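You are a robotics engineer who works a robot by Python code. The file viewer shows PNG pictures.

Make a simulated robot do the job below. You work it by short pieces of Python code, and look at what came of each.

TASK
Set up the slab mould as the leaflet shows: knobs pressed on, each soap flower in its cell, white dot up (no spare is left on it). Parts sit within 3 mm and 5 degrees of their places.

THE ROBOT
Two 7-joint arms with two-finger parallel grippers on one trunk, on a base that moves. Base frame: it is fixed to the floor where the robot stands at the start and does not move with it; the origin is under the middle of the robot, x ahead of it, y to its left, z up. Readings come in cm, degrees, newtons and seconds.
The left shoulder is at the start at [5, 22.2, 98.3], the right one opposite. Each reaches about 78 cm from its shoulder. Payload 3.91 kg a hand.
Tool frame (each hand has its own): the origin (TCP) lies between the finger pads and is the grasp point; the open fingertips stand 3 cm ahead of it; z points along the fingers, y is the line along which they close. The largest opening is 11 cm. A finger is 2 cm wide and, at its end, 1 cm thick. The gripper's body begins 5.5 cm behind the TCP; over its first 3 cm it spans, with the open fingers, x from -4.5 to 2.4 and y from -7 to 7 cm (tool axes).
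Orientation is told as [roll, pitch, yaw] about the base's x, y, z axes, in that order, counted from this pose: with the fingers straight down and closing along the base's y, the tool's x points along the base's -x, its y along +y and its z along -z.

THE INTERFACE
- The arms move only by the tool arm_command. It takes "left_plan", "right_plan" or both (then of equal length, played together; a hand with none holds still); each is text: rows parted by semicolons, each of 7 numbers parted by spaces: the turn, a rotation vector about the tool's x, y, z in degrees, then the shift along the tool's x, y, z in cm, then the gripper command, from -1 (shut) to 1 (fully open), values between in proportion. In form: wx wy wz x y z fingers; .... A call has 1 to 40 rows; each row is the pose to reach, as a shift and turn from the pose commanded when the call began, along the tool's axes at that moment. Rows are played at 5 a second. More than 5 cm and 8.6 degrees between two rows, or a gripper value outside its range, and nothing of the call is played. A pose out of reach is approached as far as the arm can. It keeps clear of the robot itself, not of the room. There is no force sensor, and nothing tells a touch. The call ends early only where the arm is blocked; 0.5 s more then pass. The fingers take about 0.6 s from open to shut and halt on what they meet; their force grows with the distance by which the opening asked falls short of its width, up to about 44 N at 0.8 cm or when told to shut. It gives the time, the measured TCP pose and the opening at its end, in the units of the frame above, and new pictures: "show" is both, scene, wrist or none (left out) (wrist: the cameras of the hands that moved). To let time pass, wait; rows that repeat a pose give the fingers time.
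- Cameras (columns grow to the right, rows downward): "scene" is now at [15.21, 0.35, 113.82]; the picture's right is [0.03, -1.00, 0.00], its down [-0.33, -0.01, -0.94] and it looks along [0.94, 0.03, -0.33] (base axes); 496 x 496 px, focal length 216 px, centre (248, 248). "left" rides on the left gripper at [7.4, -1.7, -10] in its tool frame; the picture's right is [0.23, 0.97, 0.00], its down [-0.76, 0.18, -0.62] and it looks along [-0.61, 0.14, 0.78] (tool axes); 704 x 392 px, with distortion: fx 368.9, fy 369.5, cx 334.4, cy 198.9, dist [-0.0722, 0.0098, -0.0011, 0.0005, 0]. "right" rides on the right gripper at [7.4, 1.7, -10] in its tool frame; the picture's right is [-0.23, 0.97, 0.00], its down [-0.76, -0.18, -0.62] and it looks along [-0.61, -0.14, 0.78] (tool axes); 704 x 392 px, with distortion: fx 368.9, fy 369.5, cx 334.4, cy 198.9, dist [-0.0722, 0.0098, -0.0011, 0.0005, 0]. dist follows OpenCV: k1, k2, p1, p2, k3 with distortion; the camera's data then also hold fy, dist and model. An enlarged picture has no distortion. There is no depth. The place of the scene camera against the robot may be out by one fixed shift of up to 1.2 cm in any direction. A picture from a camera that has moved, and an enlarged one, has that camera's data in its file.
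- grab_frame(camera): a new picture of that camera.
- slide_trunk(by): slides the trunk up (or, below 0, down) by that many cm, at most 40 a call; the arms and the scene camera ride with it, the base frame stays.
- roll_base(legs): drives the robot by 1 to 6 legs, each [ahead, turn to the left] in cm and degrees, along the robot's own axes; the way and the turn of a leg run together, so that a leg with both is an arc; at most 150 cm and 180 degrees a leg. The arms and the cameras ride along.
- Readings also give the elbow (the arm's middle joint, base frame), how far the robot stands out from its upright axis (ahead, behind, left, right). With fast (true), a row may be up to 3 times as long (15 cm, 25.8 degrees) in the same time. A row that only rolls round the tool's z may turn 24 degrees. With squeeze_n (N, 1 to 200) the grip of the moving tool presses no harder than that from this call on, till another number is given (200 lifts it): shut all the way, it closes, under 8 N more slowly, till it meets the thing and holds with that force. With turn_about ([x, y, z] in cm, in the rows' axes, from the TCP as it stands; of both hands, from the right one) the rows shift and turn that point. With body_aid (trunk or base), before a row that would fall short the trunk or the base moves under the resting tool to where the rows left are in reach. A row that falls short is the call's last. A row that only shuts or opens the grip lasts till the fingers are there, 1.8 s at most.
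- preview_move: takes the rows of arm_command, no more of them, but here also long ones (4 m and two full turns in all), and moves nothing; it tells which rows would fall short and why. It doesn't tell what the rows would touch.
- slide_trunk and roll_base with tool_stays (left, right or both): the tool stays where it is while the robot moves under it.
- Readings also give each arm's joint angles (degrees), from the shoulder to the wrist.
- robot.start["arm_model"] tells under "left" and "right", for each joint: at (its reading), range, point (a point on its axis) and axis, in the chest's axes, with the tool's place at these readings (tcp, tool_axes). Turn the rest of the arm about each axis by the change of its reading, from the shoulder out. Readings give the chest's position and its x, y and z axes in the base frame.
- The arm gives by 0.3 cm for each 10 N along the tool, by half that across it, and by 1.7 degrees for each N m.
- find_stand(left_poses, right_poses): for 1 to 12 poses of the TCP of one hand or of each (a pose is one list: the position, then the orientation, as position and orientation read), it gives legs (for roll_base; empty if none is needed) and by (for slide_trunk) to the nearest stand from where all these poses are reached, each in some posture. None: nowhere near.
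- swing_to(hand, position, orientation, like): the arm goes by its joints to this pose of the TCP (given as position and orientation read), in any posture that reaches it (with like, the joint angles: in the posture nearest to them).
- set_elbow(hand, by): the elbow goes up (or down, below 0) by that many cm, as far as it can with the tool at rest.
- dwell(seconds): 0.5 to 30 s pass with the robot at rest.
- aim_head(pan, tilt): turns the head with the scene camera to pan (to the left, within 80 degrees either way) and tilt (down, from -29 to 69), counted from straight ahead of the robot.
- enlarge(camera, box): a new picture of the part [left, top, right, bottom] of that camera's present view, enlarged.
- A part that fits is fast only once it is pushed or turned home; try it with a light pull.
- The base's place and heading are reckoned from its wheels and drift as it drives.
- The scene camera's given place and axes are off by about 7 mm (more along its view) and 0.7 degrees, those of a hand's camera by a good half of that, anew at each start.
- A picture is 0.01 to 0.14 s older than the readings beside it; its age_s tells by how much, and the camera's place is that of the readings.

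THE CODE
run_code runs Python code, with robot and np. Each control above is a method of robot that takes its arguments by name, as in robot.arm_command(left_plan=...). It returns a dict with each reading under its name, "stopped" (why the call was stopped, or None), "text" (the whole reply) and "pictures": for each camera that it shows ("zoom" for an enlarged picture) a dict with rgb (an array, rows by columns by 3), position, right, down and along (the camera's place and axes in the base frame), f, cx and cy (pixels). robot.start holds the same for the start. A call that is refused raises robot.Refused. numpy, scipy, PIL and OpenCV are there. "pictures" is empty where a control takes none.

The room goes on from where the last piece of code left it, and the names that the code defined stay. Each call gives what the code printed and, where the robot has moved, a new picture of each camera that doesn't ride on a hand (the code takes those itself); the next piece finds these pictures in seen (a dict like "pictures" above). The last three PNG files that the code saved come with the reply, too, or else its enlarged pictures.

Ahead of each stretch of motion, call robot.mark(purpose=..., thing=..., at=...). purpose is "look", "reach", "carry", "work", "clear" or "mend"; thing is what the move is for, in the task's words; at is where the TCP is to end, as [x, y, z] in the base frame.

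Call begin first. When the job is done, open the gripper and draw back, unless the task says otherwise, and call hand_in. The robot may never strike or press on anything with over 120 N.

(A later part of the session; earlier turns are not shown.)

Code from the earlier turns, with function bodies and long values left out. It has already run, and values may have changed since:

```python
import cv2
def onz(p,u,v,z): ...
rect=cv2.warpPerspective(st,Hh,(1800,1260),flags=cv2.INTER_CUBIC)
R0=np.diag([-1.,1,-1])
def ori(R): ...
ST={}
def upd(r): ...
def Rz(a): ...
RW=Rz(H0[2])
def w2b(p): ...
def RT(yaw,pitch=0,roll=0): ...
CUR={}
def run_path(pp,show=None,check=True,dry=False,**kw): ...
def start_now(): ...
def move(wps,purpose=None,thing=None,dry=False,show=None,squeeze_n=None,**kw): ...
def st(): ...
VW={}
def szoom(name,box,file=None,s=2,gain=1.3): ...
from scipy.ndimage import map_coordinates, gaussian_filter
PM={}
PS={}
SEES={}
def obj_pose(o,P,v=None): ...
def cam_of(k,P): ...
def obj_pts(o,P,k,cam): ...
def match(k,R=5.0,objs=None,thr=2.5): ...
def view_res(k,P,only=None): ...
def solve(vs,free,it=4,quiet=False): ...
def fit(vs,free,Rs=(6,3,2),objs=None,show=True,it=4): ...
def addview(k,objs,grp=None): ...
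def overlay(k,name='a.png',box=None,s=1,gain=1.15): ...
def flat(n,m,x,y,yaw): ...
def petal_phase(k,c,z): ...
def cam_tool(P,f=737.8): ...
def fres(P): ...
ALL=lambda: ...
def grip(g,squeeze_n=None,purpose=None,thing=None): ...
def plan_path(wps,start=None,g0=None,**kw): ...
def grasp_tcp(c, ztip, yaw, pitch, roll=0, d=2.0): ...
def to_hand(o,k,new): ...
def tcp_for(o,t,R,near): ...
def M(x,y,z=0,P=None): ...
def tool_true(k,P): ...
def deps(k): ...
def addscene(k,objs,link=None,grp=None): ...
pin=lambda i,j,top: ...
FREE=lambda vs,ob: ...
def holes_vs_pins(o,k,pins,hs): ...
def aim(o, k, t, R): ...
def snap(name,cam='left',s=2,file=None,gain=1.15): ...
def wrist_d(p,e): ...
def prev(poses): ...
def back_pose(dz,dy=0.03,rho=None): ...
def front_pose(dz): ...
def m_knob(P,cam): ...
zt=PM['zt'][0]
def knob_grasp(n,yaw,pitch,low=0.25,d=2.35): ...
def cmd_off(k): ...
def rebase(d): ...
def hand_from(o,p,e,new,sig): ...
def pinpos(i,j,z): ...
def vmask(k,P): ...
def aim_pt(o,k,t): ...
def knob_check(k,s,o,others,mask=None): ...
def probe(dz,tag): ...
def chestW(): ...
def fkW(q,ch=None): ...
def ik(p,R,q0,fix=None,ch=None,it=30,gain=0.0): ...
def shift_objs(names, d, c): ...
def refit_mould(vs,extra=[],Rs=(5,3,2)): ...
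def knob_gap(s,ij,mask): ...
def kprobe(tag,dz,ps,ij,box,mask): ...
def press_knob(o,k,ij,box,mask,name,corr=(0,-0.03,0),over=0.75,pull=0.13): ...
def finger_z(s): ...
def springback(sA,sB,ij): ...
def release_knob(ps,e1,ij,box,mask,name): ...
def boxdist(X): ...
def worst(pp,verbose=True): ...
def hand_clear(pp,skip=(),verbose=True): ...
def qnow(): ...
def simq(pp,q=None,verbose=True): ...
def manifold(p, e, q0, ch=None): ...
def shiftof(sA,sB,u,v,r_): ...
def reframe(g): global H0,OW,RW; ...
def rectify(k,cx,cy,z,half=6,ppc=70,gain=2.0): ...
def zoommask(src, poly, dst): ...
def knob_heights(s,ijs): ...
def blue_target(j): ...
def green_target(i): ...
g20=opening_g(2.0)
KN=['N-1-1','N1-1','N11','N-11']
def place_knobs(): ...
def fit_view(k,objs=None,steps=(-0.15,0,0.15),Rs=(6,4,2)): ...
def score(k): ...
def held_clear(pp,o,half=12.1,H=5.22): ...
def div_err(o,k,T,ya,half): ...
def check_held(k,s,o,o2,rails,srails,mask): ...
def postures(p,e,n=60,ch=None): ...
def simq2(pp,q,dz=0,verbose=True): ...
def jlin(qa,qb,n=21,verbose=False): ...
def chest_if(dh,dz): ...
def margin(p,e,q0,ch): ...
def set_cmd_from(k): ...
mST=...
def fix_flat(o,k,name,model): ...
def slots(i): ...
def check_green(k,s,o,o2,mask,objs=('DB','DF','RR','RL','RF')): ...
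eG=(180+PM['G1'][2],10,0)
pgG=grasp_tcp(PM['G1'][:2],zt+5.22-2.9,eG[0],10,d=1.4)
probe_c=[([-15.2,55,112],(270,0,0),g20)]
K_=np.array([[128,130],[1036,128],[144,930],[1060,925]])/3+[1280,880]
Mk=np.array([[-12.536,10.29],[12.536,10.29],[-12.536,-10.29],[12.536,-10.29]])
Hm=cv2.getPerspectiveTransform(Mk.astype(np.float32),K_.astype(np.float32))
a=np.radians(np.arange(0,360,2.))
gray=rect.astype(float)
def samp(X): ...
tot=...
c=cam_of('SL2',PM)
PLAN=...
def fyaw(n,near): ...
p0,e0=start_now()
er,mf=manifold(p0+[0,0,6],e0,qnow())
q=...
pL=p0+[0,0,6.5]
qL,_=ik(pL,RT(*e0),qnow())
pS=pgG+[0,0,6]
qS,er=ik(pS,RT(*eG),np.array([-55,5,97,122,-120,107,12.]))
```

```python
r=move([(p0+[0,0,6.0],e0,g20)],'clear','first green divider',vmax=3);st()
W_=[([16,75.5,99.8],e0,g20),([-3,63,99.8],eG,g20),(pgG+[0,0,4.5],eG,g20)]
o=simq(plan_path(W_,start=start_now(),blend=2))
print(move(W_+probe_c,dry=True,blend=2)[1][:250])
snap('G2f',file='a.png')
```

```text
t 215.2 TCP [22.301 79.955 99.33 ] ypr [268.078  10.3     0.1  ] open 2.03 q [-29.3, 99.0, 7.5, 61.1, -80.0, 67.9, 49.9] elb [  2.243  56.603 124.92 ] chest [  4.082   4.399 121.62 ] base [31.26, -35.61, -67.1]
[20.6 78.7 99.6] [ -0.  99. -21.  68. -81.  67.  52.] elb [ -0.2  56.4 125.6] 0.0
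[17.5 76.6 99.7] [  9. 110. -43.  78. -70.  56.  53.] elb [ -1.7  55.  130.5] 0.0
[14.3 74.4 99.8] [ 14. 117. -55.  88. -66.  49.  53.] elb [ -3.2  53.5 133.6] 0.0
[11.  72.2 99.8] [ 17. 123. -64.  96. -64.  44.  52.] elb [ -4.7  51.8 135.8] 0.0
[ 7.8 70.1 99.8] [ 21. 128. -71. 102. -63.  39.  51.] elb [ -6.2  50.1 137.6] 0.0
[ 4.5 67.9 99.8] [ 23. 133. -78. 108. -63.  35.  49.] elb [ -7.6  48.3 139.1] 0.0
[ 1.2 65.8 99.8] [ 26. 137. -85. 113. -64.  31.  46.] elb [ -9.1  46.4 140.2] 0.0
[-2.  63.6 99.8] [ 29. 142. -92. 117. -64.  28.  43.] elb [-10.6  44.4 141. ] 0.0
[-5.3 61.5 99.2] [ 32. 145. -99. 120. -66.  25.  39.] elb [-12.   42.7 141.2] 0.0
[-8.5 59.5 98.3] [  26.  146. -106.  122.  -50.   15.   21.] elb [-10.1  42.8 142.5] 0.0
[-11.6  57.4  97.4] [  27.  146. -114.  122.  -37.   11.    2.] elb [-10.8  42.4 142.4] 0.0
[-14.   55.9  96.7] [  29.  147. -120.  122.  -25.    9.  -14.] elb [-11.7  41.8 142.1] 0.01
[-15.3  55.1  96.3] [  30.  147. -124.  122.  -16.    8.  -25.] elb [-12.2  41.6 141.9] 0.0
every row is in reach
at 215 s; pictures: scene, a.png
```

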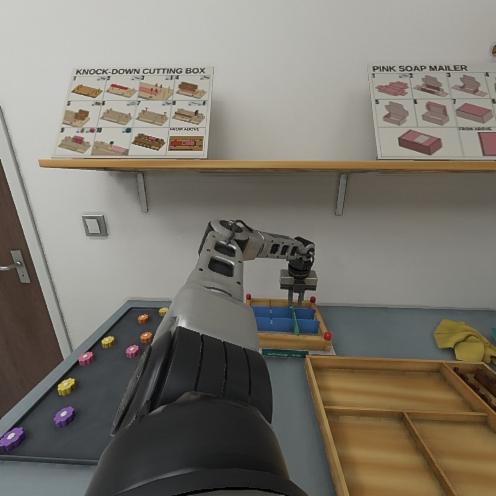

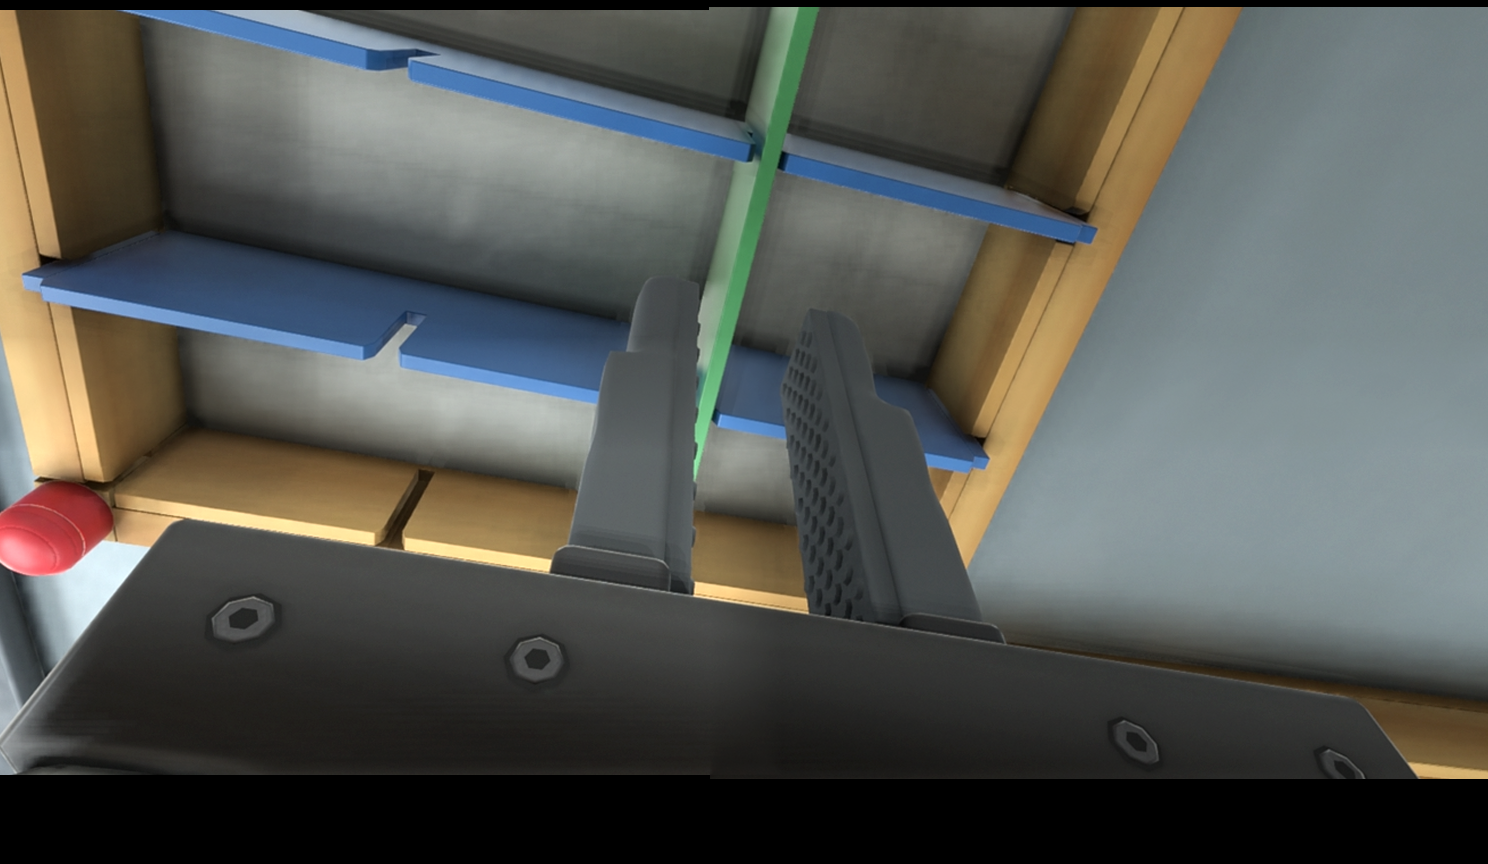

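```python
keep=(CUR['cmd'],CUR['cmde'])
robot.mark(purpose='reach',thing='second green divider',at=[round(float(a),2) for a in w2b(start_now()[0])])
r=upd(robot.set_elbow(hand='left',by=-2.5));print(r['stopped'],[l for l in r['text'].split('\n') if 'elbow' in l]);st()
o=simq(plan_path(W_,start=start_now(),blend=2))
print(move(W_+probe_c,dry=True,blend=2)[1][:250]);print(move(W_+[(pgG,eG,g20),(pgG+[0,0,7],eG,g20)],dry=True,blend=2))
```

```text
None ['left_elbow: [82.64, -23.36, 122.32]', 'right_elbow: [-3.29, -68.49, 136.71]']
t 216.5 TCP [22.296 79.987 99.36 ] ypr [268.078  10.4     0.1  ] open 2.03 q [-53.3, 93.4, 41.6, 61.0, -90.4, 73.9, 50.5] elb [  1.625  57.054 122.32 ] chest [  4.113   4.566 121.77 ] base [31.26, -35.61, -67.1]
[20.6 78.7 99.6] [-48.  86.  44.  68. -99.  79.  52.] elb [ -1.5  56.6 120.4] 0.0
[17.5 76.6 99.7] [ -43.   75.   51.   79. -110.   88.   53.] elb [ -5.2  55.1 116.4] 0.0
[14.3 74.4 99.8] [ -45.   66.   59.   88. -116.   95.   52.] elb [ -8.1  53.2 113.6] 0.0
[11.  72.2 99.8] [ -47.   59.   66.   96. -118.   99.   51.] elb [-10.8  51.  111.6] 0.01
[ 7.8 70.1 99.8] [ -50.   51.   71.  103. -119.  102.   49.] elb [-13.2  48.6 110.2] 0.0
[ 4.5 67.9 99.8] [ -52.   45.   75.  109. -119.  104.   47.] elb [-15.5  45.8 109.2] 0.0
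[ 1.2 65.8 99.8] [ -54.   38.   80.  114. -119.  105.   44.] elb [-17.5  42.8 108.5] 0.0
[-2.  63.6 99.8] [ -56.   31.   84.  118. -118.  105.   41.] elb [-19.2  39.6 108. ] 0.0
[-5.3 61.5 99.2] [ -58.   24.   86.  120. -118.  104.   36.] elb [-20.6  36.  107.7] 0.0
[-8.5 59.5 98.3] [ -60.   16.   88.  122. -118.  102.   31.] elb [-21.5  32.2 107.5] 0.0
[-11.6  57.4  97.4] [ -61.    9.   90.  123. -117.  100.   24.] elb [-21.9  28.5 107.6] 0.0
[-14.   55.9  96.7] [ -62.    4.   91.  122. -117.   98.   19.] elb [-22.   25.9 107.7] 0.0
[-15.3  55.1  96.3] [ -62.    2.   91.  122. -116.   97.   17.] elb [-21.9  24.6 107.8] 0.0
every row is in reach
(15, 'every row is in reach')
at 217 s; pictures: scene
```

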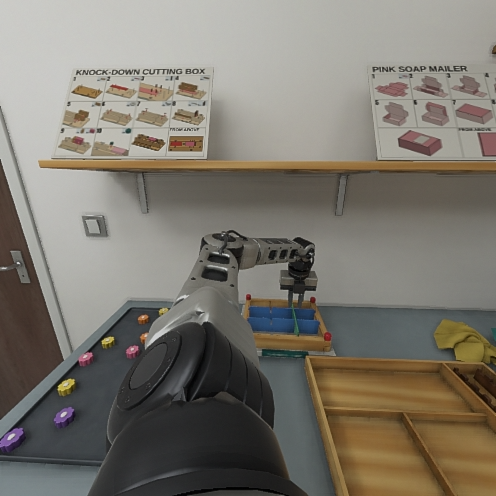

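```python
r=move(W_,'reach','second green divider',blend=2);print(r['stopped']);st()
snap('G1a');addview('G1a',['G1','pink3']);PS['dvG1a']=PS['dvB2f'];fit_view('G1a');print(cmd_off('G1a'));overlay('G1a','a.png');szoom('SV1',[237,275,345,383],'b.png')
```

```text
None
t 219.6 TCP [-15.219  54.963  96.09 ] ypr [270.078  10.3     0.1  ] open 2.03 q [-57.2, 1.6, 93.4, 121.8, -119.8, 100.0, 14.6] elb [-21.013  24.662 105.54 ] chest [  4.121   4.554 121.8  ] base [31.26, -35.61, -67.1]
G1a dv [-0.043 -0.059 -0.021 -0.009 -0.001 -0.001] G1a G1:50/0.14 pink3:7/0.27
[-0.035 -0.077 -0.336]
G1a G1:50/0.14 pink3:7/0.27
at 220 s; pictures: scene, a.png, b.png
```

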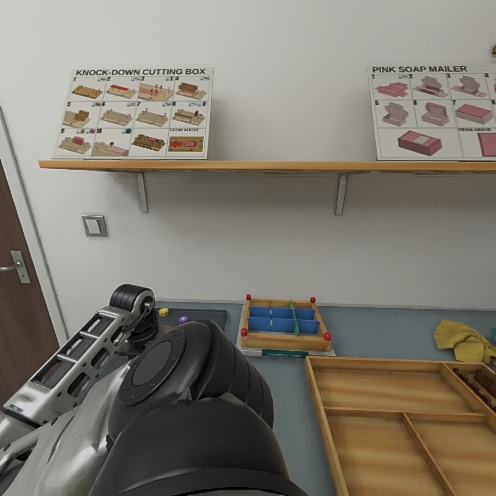

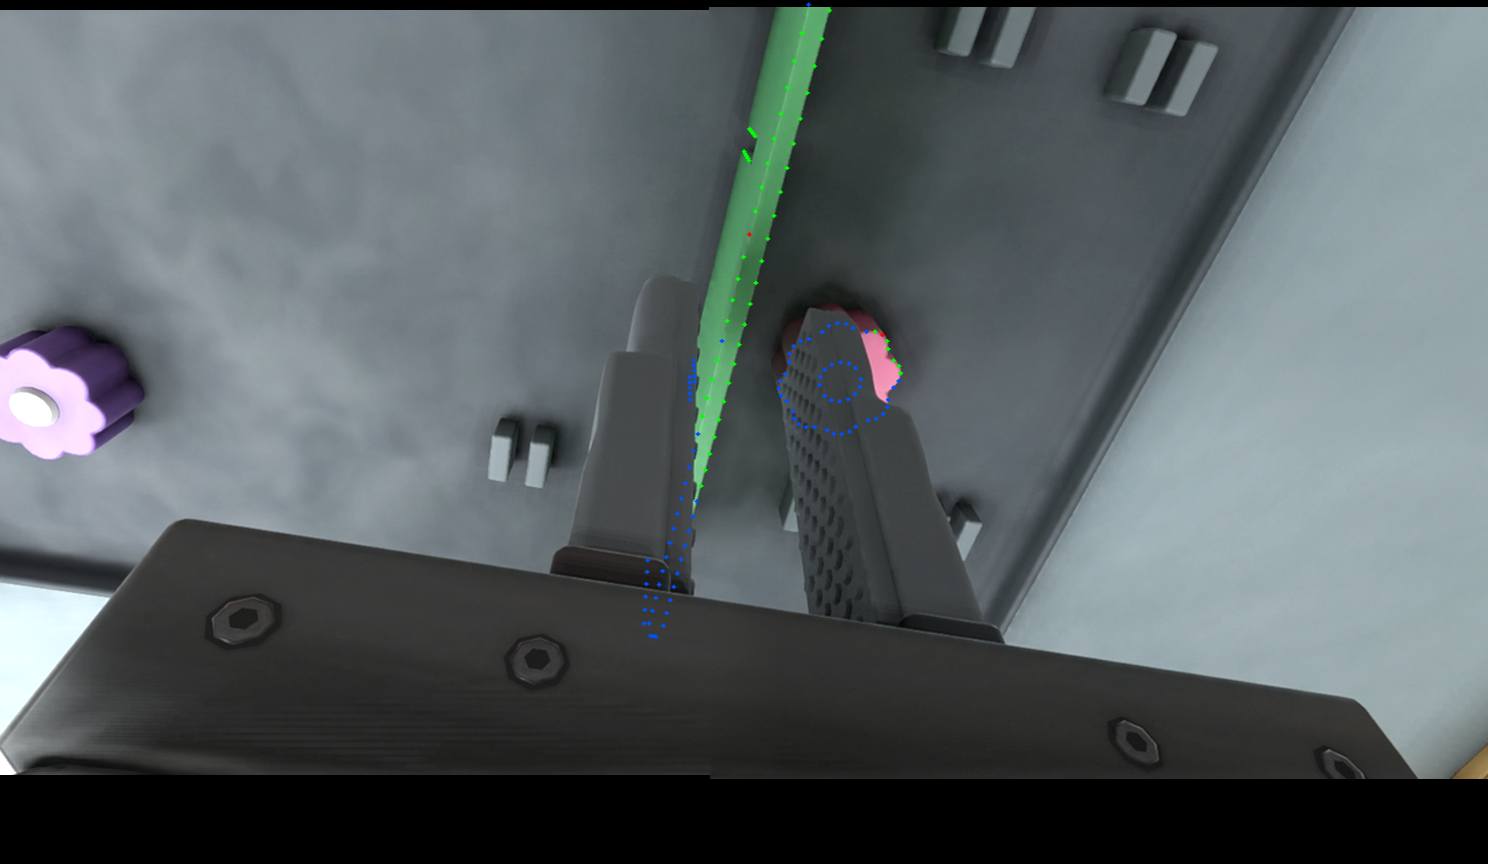

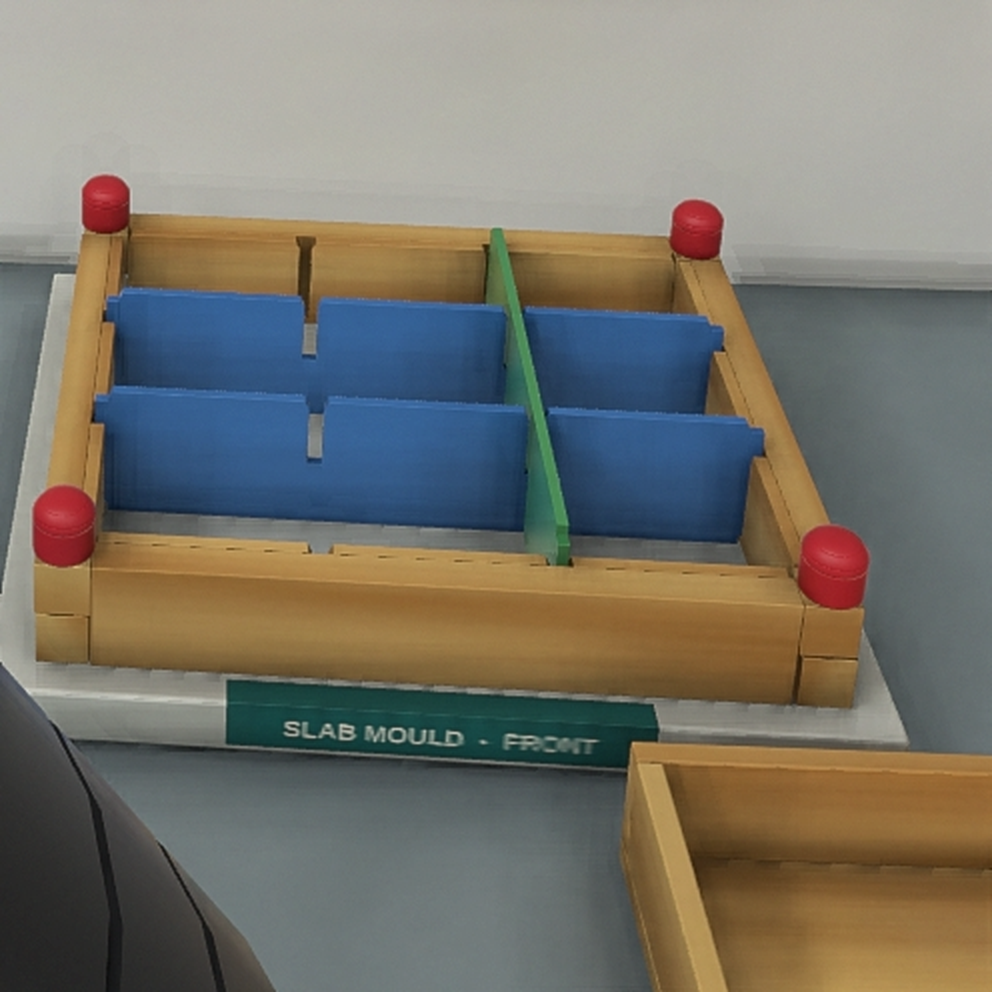

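```python
CUR['cmd']=(CUR['cmd'][0]+[-0.04,-0.03,-0.25],CUR['cmd'][1])
r=move([(pgG+[0.02,0.06,0.08],eG,g20)],'reach','second green divider');st()
snap('G1b');addview('G1b',['G1','pink3']);PS['dvG1b']=PS['dvB2f'];fit_view('G1b');print(cmd_off('G1b'));overlay('G1b','c.png')
t,R=obj_pose('G1',PM);tp,tR=tool_true('G1b',PM);dd=(tR@R0).T@(t+[0,0,4]-tp);print('divider in tool',dd)
assert abs(dd[1])<0.2
r=grip(-1,squeeze_n=200);st();to_hand('G1','G1b','hG1');PM['hG1'][5]=np.round(PM['hG1'][5]/180)*180;PS['hG1'][0][5]=PM['hG1'][5]
T,ya,L=green_target(-1);Rg=Rz(ya+180-PM['hG1'][5]);pt,et=tcp_for('hG1',T+[0,0,5.22+0.5],Rg,268);print(T,ya,L,pt,et,wrist_d(pt,et))
p0,e0=start_now()
W_=[(p0+[0,0,7.0],e0,-1),([-6,63,101.8],e0,-1),(np.r_[pt[:2]+[-0.8,-0.7],101.9],et,-1),(pt,et,-1)]
pp=plan_path(W_,start=start_now(),blend=1.8);o=simq(pp,verbose=False);print(o[-1][0].round());d=move(W_,dry=True,blend=1.8);print(d);hc=held_clear(pp,'hG1',9.8);print(hc.T)
if 'every row' in d[1] and hc[:,1].min()>1.5:
    r=move(W_,'carry','second green divider',blend=1.8);print(r['stopped']);st()
    snap('G1c',file='a.png');szoom('SV2',[237,275,345,383],'b.png')
```

```text
t 220.5 TCP [-15.208  55.073  91.86 ] ypr [269.978  10.2    -0.1  ] open 2.03 q [-54.6, -0.5, 87.8, 119.2, -125.1, 94.5, 12.4] elb [-20.005  23.689 104.27 ] chest [  4.123   4.564 121.81 ] base [31.26, -35.61, -67.1]
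G1b dv [-0.1   -0.085  0.044  0.001 -0.016 -0.036] G1b G1:48/0.20 pink3:8/0.70
[-0.012 -0.152 -0.039]
G1b G1:48/0.20 pink3:8/0.70
divider in tool [-0.096 -0.008 -1.354]
t 221.1 TCP [-15.199  55.071  91.87 ] ypr [269.978  10.2    -0.1  ] open 0.33 q [-54.7, -0.5, 87.8, 119.2, -125.0, 94.6, 12.5] elb [-20.005  23.689 104.27 ] chest [  4.123   4.564 121.8  ] base [31.26, -35.61, -67.1]
hG1 [  0.615   0.     -5.291  -0.009  10.234 179.793]
[14.404 80.529 88.258] 87.94864949376398 20.556058074906783 [14.393 80.195 99.294] [267.947  10.234  -0.009] 50.62397591317025
[ -43.   76.   52.   69. -109.   86.   44.]
(13, 'every row is in reach')
[[88.8 92.7 94.4 95.4 96.2 96.5 96.5 96.5 96.5 96.6 96.6 95.4 94. ]
 [20.3 20.2 17.1 13.9 11.1  8.1  5.2  2.8  2.2  3.2  5.7  7.2  7.6]
 [65.2 65.3 67.6 70.1 72.7 75.3 77.9 80.5 83.1 85.7 88.2 89.9 90.3]]
None
t 224.1 TCP [14.482 80.201 99.39 ] ypr [267.878  10.3    -0.1  ] open 0.29 q [-43.7, 76.1, 52.1, 68.4, -109.3, 85.7, 43.4] elb [ -5.005  55.011 117.   ] chest [  4.125   4.574 121.82 ] base [31.26, -35.61, -67.1]
at 224 s; pictures: scene, c.png, a.png, b.png
```

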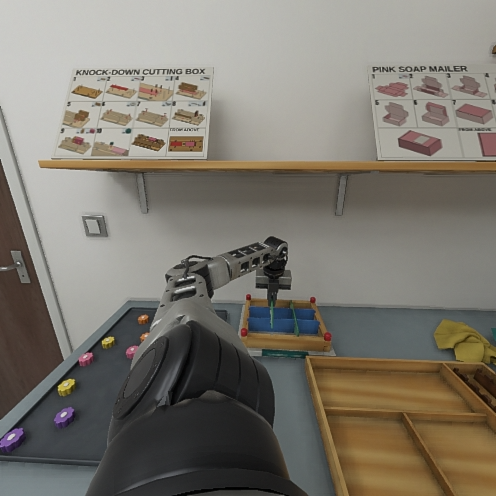

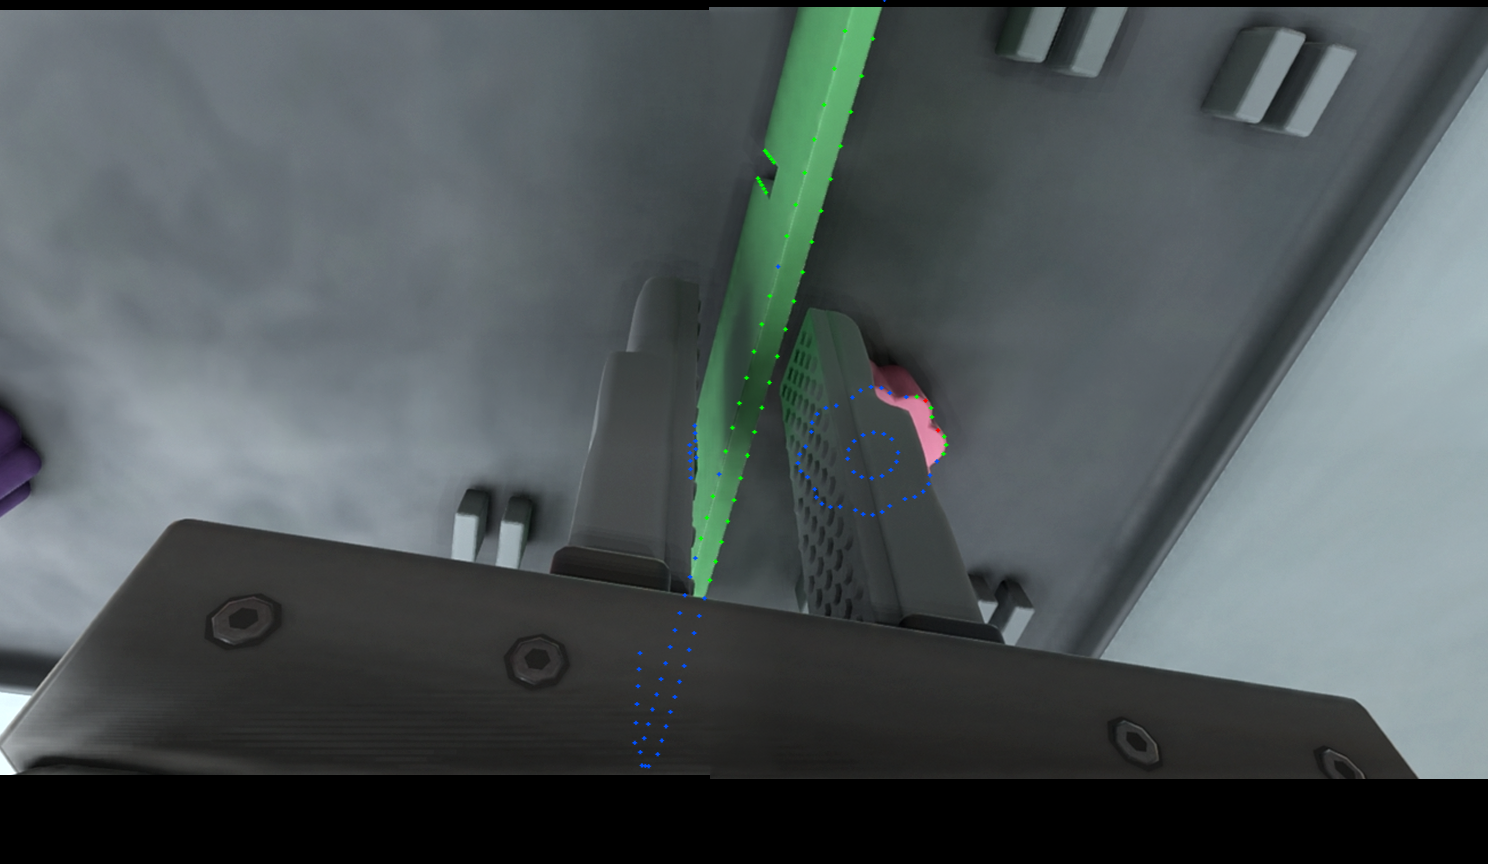

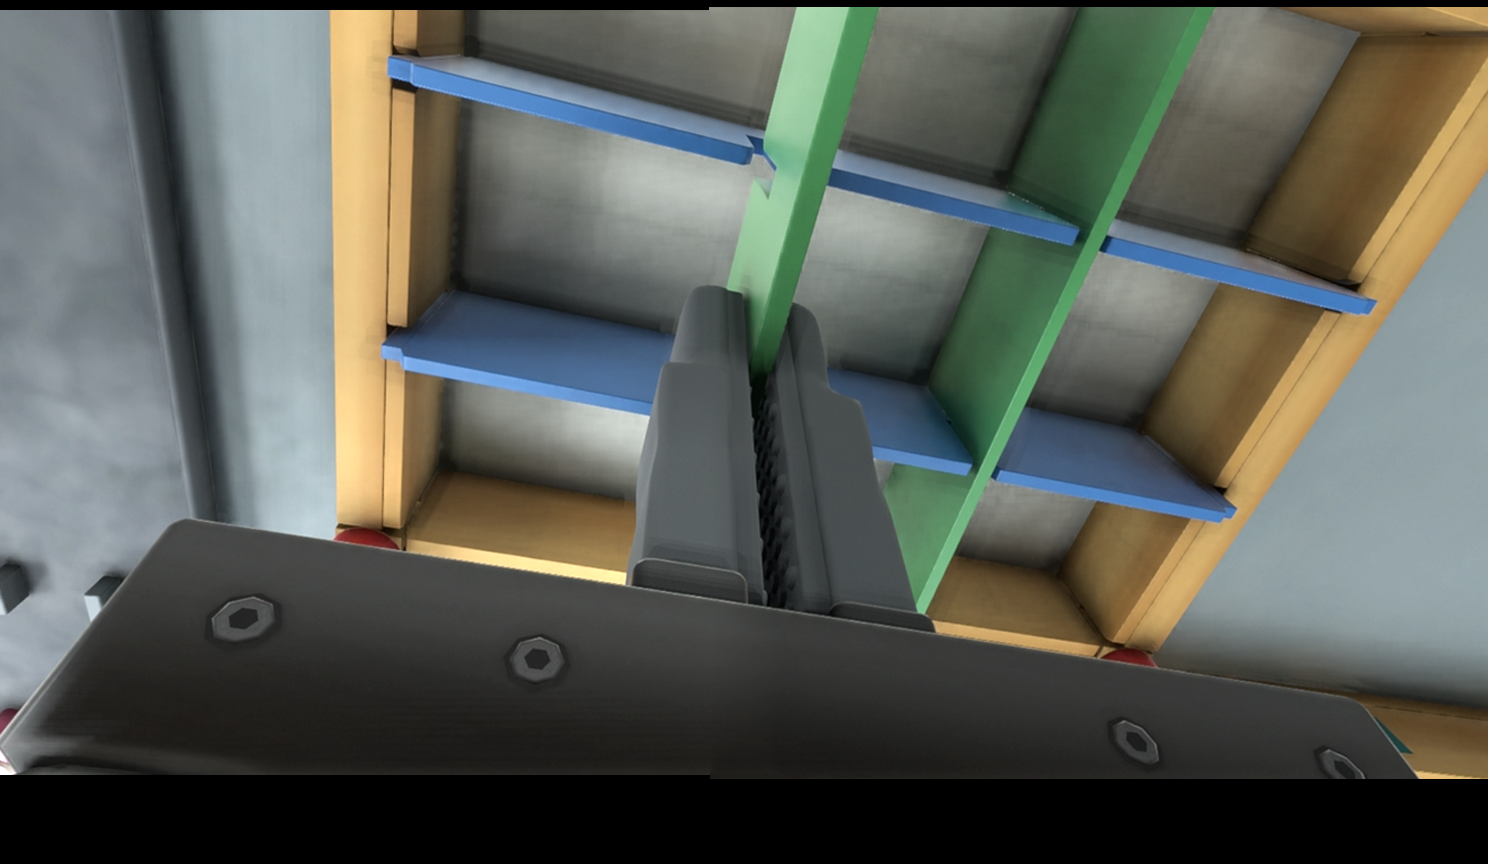

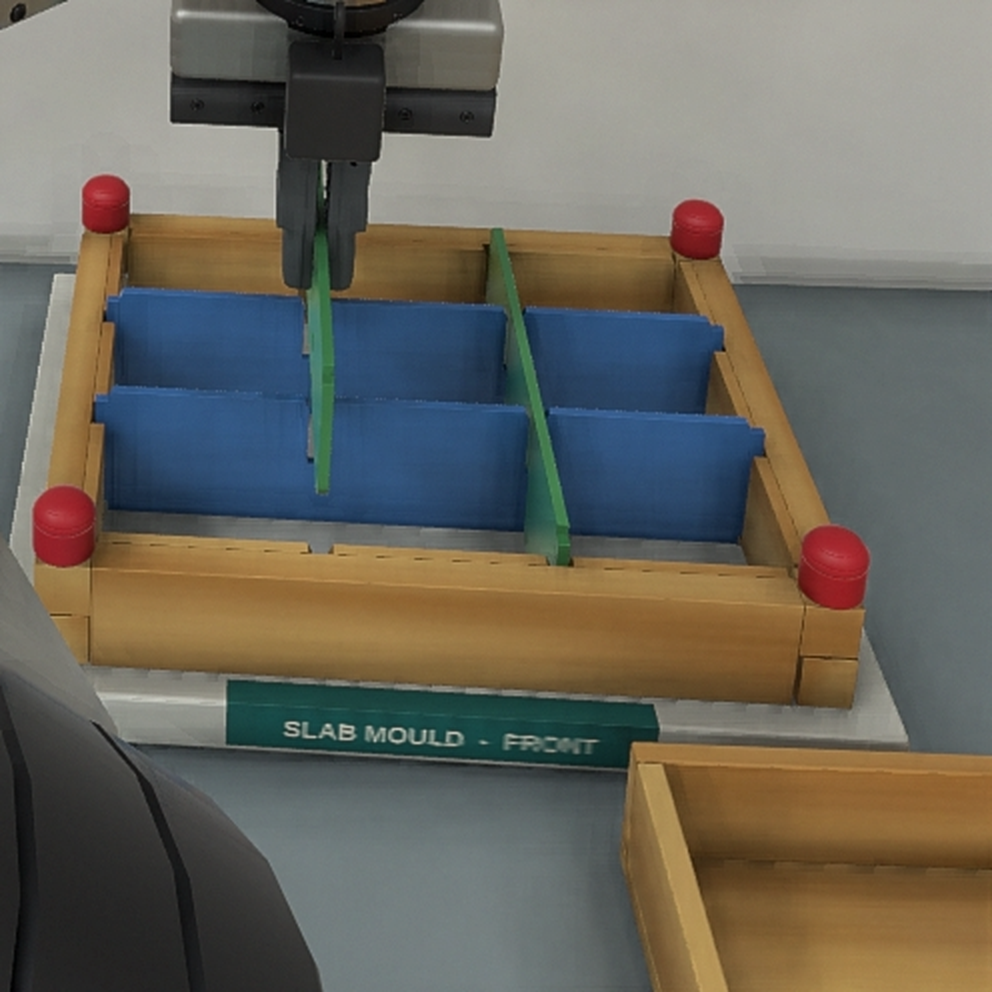

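```python
mSV=mST[:2]+[np.array([(168,0),(505,0),(497,140),(385,135),(372,165),(354,293),(332,293),(330,228),(313,228),(308,292),(281,290),(274,130),(168,125)])/2]
addview('G1c',['DB','DF','DR','RR','RL','RF']);PS['dvG1c']=PS['dvB2f'];VW['G1c']['mask']=[np.array([(790,0),(885,0),(790,330),(725,300)])];fit_view('G1c')
addscene('SV1',['RL','RR','RF','RB','base','DB','DF','DR']+KN);VW['SV1']['mask']=mST[:2]
addscene('SV2',['RL','RR','RF','RB','base','DB','DF','DR']+KN,'G1c');VW['SV2']['mask']=mSV
fit(['SV1','SV2'],['dvSV1','dvSV2'],Rs=(5,3,2),show=False)
fit(['G1c','SV1','SV2'],['dvG1c','dvSV1','dvSV2','DB','DF','DR'],Rs=(3,2))
VW['G1c']['mask']=[];SEES['G1c']=['hG1']+SEES['G1c'];SEES['SV2']=['hG1']+SEES['SV2']
fit(['G1c','SV2'],['dvG1c','dvSV2','hG1'],Rs=(5,3,2));print(cmd_off('G1c'))
div_err('hG1','G1c',T,ya,9.8);print('blue slots in target frame',[Rz(ya).T@(s-T) for s in slots(-1)])
overlay('G1c','a.png');overlay('SV2','b.png',box=(90,80,290,330),s=4)
```

```text
G1c dv [0.012 0.031 0.002 0.035 0.074 0.139] G1c DB:100/0.59 DF:81/0.48 DR:72/0.21 RR:99/0.47 RL:83/0.46 RF:31/0.13
dvG1c [0.026 0.014 0.004 0.087 0.115 0.107] +- [0.011 0.012 0.009 0.051 0.045 0.03 ]
dvSV1 [-0.01   0.034  0.004  0.015 -0.044  0.032] +- [0.042 0.031 0.041 0.03  0.032 0.027]
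dvSV2 [-0.006  0.044 -0.007  0.008 -0.039  0.038] +- [0.042 0.032 0.041 0.03  0.032 0.027]
DB [ 18.481  83.691 177.961] +- [0.012 0.009 0.048]
DF [18.282 77.256 -1.908] +- [0.012 0.009 0.056]
DR [22.378 80.311 88.009] +- [0.008 0.017 0.063]
dvG1c [0.026 0.014 0.003 0.089 0.112 0.11 ] +- [0.008 0.007 0.007 0.041 0.034 0.021]
dvSV2 [-0.006  0.045 -0.006  0.007 -0.038  0.038] +- [0.042 0.031 0.041 0.03  0.032 0.026]
hG1 [  0.613  -0.045  -5.356   0.364   9.816 180.025] +- [0.034 0.024 0.06  0.274 0.348 0.108]
[0.005 0.129 0.07 ]
ends (along, across, height) [0.168 0.046 5.612] [0.166 0.077 5.842] lean -0.54
blue slots in target frame [array([-3.142, -0.048,  0.   ]), array([ 3.305, -0.016,  0.   ])]
G1c hG1:25/0.30 DB:106/0.35 DF:80/0.43 DR:77/0.18 RR:99/0.27 RL:83/0.45 RF:31/0.24
SV2 hG1:35/0.20 RL:116/0.25 RR:107/0.13 RF:103/0.42 RB:87/0.20 base:38/0.23 DB:90/0.26 DF:95/0.30 DR:100/0.10 N-1-1:38/0.50 N1-1:44/0.50 N11:44/0.40 N-11:44/0.42
at 224 s; pictures: a.png, b.png
```

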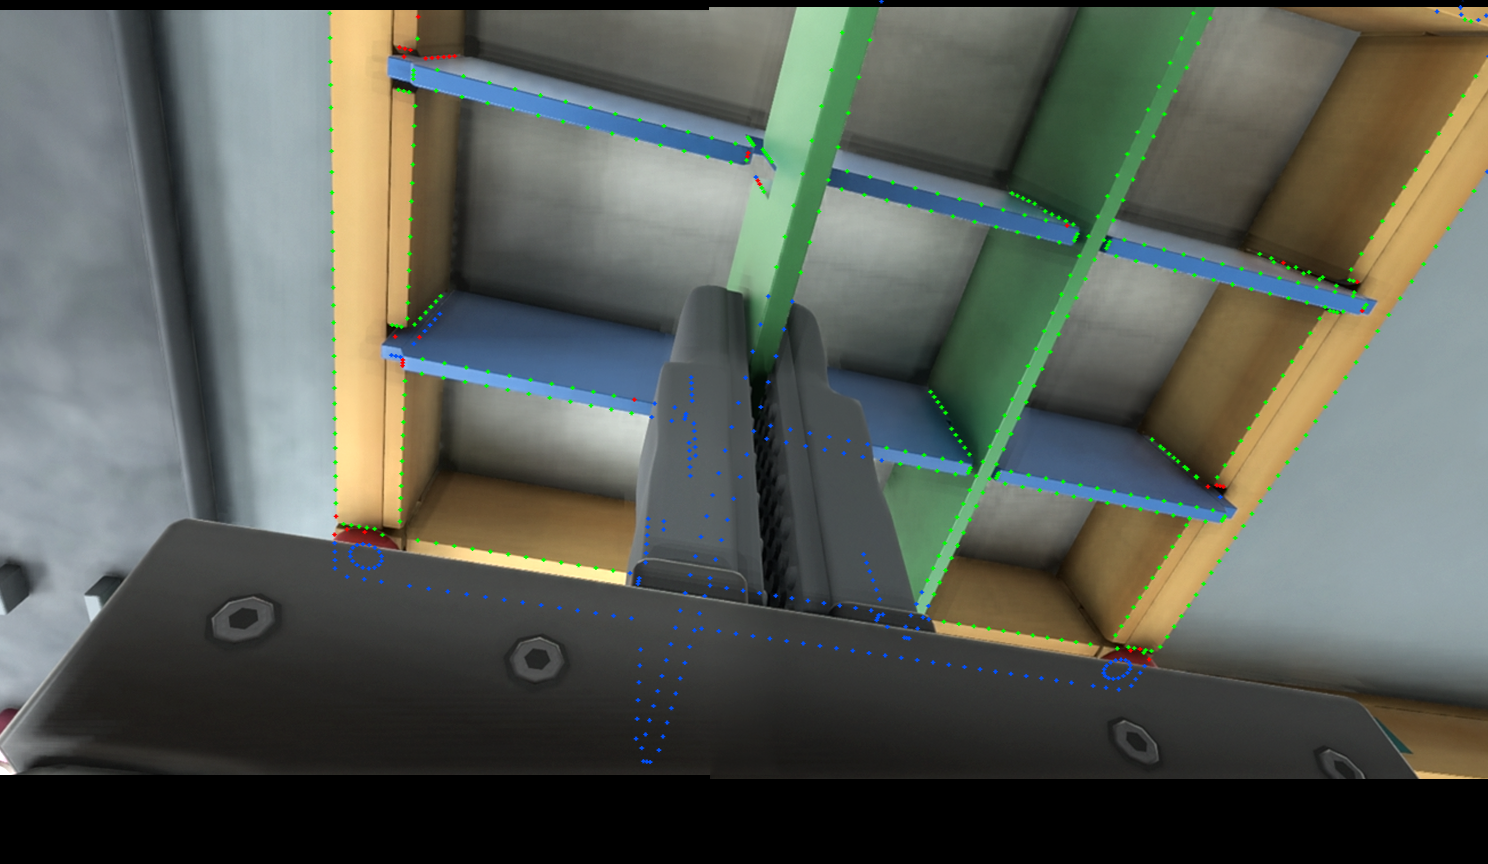

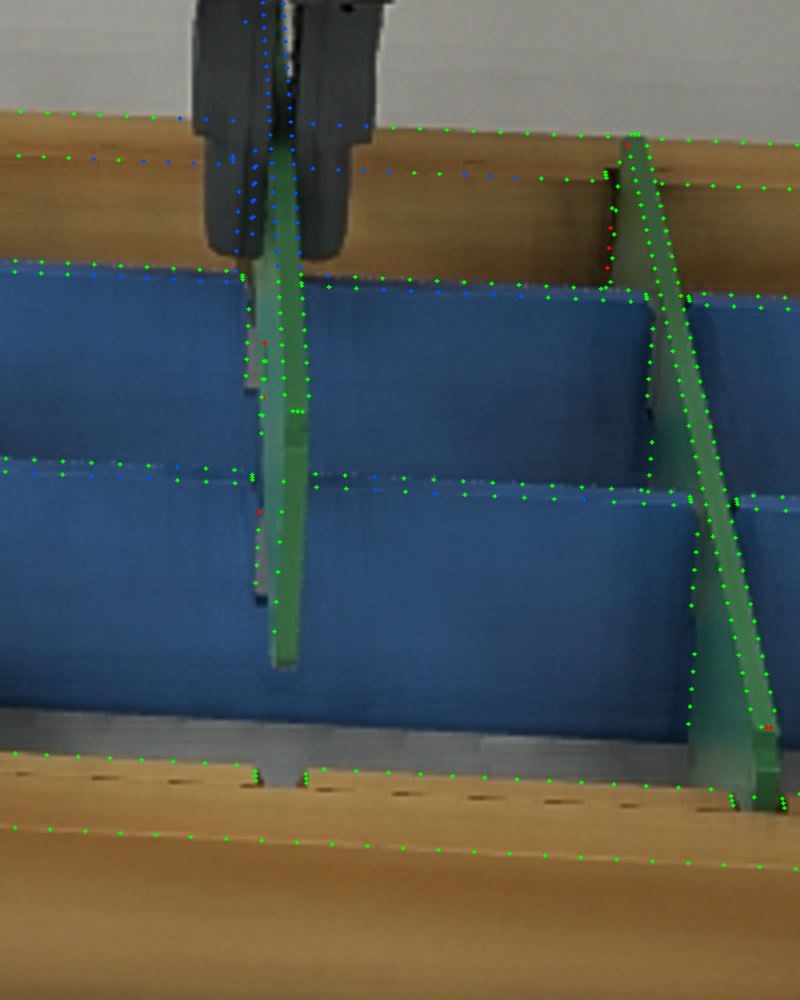

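```python
PM['hG1'][3:5]=[0.15,10.05];PM['hG1'][1]=-0.025;fit(['G1c','SV2'],['dvG1c','dvSV2'],Rs=(3,2),show=False);div_err('hG1','G1c',T,ya,9.8)
Tg=T+Rz(ya)@[0.07,-0.02,0];ps,es=aim('hG1','G1c',Tg,Rg);p0,e0=start_now();es=e0+(es-e0)*[0.7,0.7,0.7];print(ps,es,p0,e0)
robot.mark(purpose='carry',thing='second green divider',at=[round(float(a),2) for a in w2b(ps)])
r=run_path([(ps+[0,0,h_],es,-1) for h_ in(5.35,4.8,4.3,3.9,3.55,3.2,2.9)]);st()
snap('G1d');szoom('SV3',[237,275,345,383])
check_green('G1d','SV3','hG1','hG1d',mSV[:2]+[mSV[2]+[0,27]],objs=('DB','DF','DR','RR','RL'));div_err('hG1d','G1d',T,ya,9.8)
overlay('G1d','a.png');overlay('SV3','b.png',box=(90,80,290,330),s=4)
```

```text
ends (along, across, height) [0.167 0.026 5.651] [0.166 0.058 5.802] lean -0.32
[14.422 80.139 93.571] [267.921   9.924   0.221] [14.393 80.195 99.294] [267.947  10.234  -0.009]
t 225.8 TCP [14.456 80.114 96.66 ] ypr [267.878   9.9     0.   ] open 0.29 q [-43.3, 76.2, 46.0, 67.0, -106.8, 80.6, 43.8] elb [ -4.866  55.209 116.78 ] chest [  4.125   4.574 121.82 ] base [31.26, -35.61, -67.1]
G1d dv [ 0.006  0.068  0.079  0.052 -0.042 -0.007] G1d DB:100/0.32 DF:81/0.36 DR:72/0.15 RR:69/0.28 RL:73/0.54
slip [ 0.013 -0.007 -0.019  0.106 -0.336 -0.021] cmd off [0.023 0.096 0.162]
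ends (along, across, height) [ 0.018 -0.021  2.935] [ 0.018 -0.014  3.007] lean -0.27
G1d hG1d:25/0.31 DB:108/0.34 DF:81/0.35 DR:72/0.15 RR:69/0.29 RL:73/0.54
SV3 hG1d:34/0.13 RR:105/0.15 RF:104/0.46 RB:100/0.22 base:45/0.29 DB:86/0.32 DF:104/0.32 N-1-1:38/0.43 N1-1:44/0.52 N11:44/0.39 N-11:44/0.45
at 226 s; pictures: scene, a.png, b.png
```

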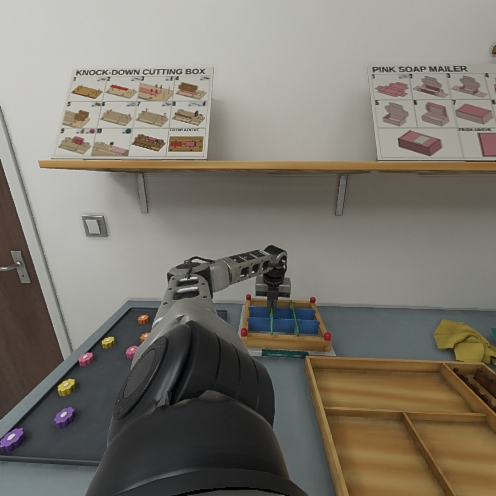

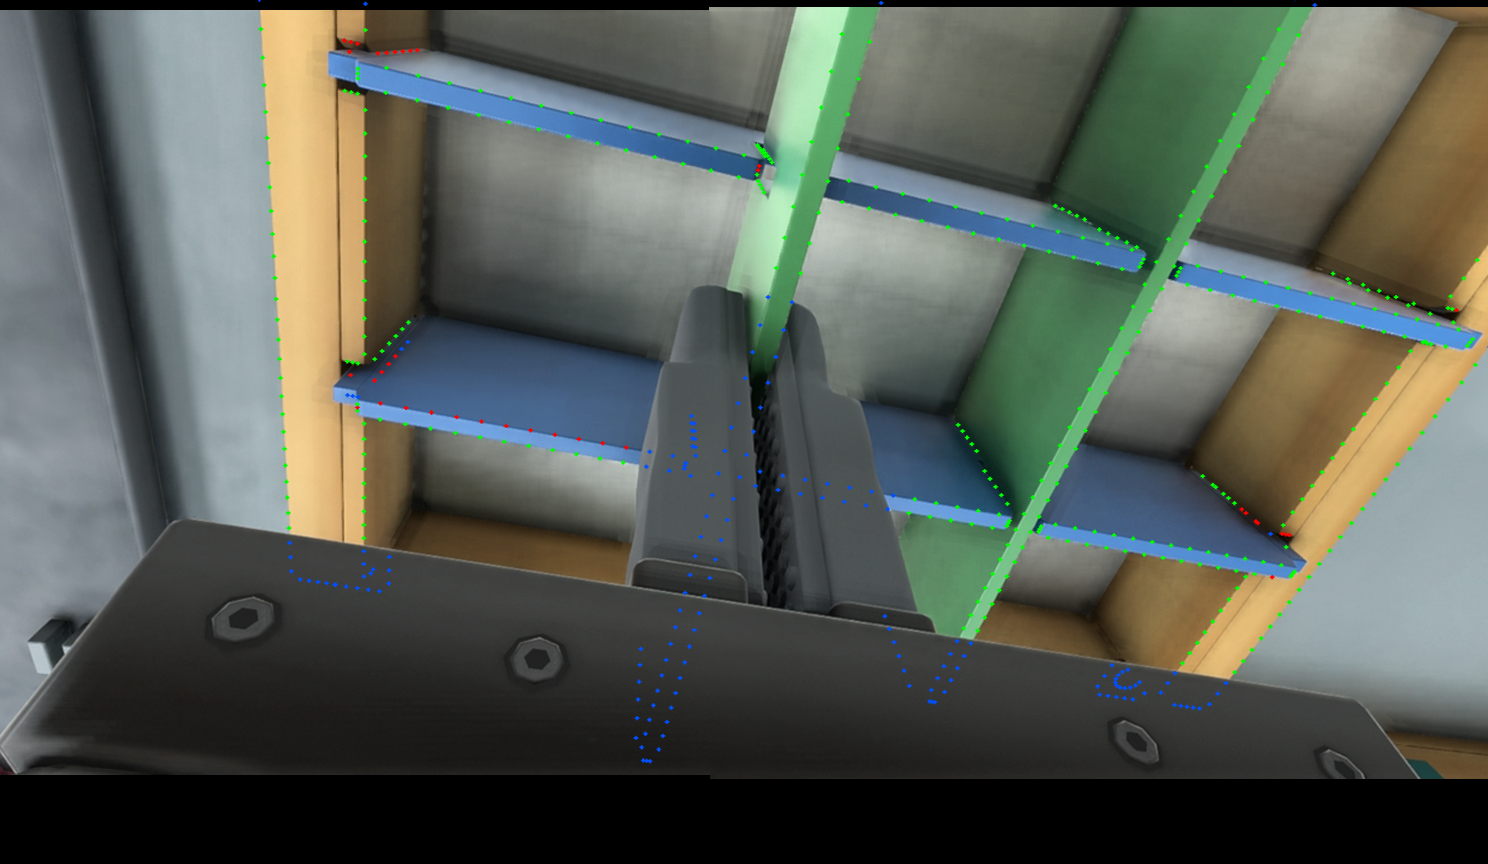

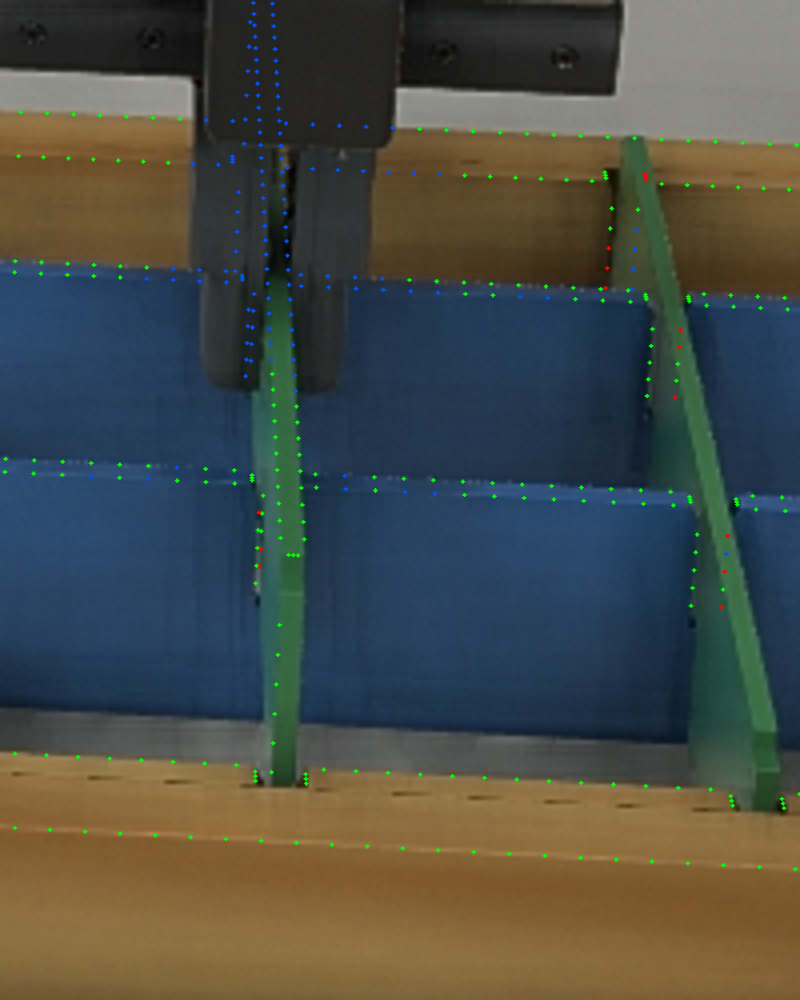

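```python
ps=ps+[0,0.03,-0.06]
r=run_path([(ps+[0,0,h_],es,-1) for h_ in(2.75,2.5,2.2,1.8,1.2,0.65,0.25,0.0,-0.15)]);st()
snap('G1e');szoom('SV4',[237,275,345,383])
check_green('G1e','SV4','hG1d','hG1e',mSV[:2]+[mSV[2]+[0,58],mSV[2]],objs=('DB','DF','DR','RR','RL'));div_err('hG1e','G1e',T,ya,9.8)
overlay('G1e','a.png');overlay('SV4','b.png',s=2)
```

```text
t 227.8 TCP [14.495 80.107 93.81 ] ypr [267.878  10.3    -0.2  ] open 0.29 q [-42.4, 76.9, 38.5, 65.4, -104.2, 74.5, 44.5] elb [ -4.581  55.155 116.78 ] chest [  4.139   4.378 121.78 ] base [31.25, -35.61, -67.1]
G1e dv [-0.032  0.069 -0.027 -0.099 -0.039  0.029] G1e DB:85/0.40 DF:81/0.31 DR:60/0.24 RR:32/0.23 RL:56/0.64
slip [-0.021  0.015 -0.043 -0.006  0.011  0.082] cmd off [0.034 0.087 0.318]
ends (along, across, height) [ 0.087 -0.026 -0.089] [ 0.087 -0.049  0.05 ] lean -0.3
G1e hG1e:21/0.24 DB:95/0.42 DF:81/0.32 DR:60/0.27 RR:33/0.27 RL:57/0.61
SV4 hG1e:29/0.15 RR:104/0.13 RF:104/0.43 RB:66/0.35 base:42/0.34 DB:87/0.30 DF:94/0.30 N-1-1:38/0.43 N1-1:44/0.51 N11:44/0.36 N-11:44/0.42
at 228 s; pictures: scene, a.png, b.png
```

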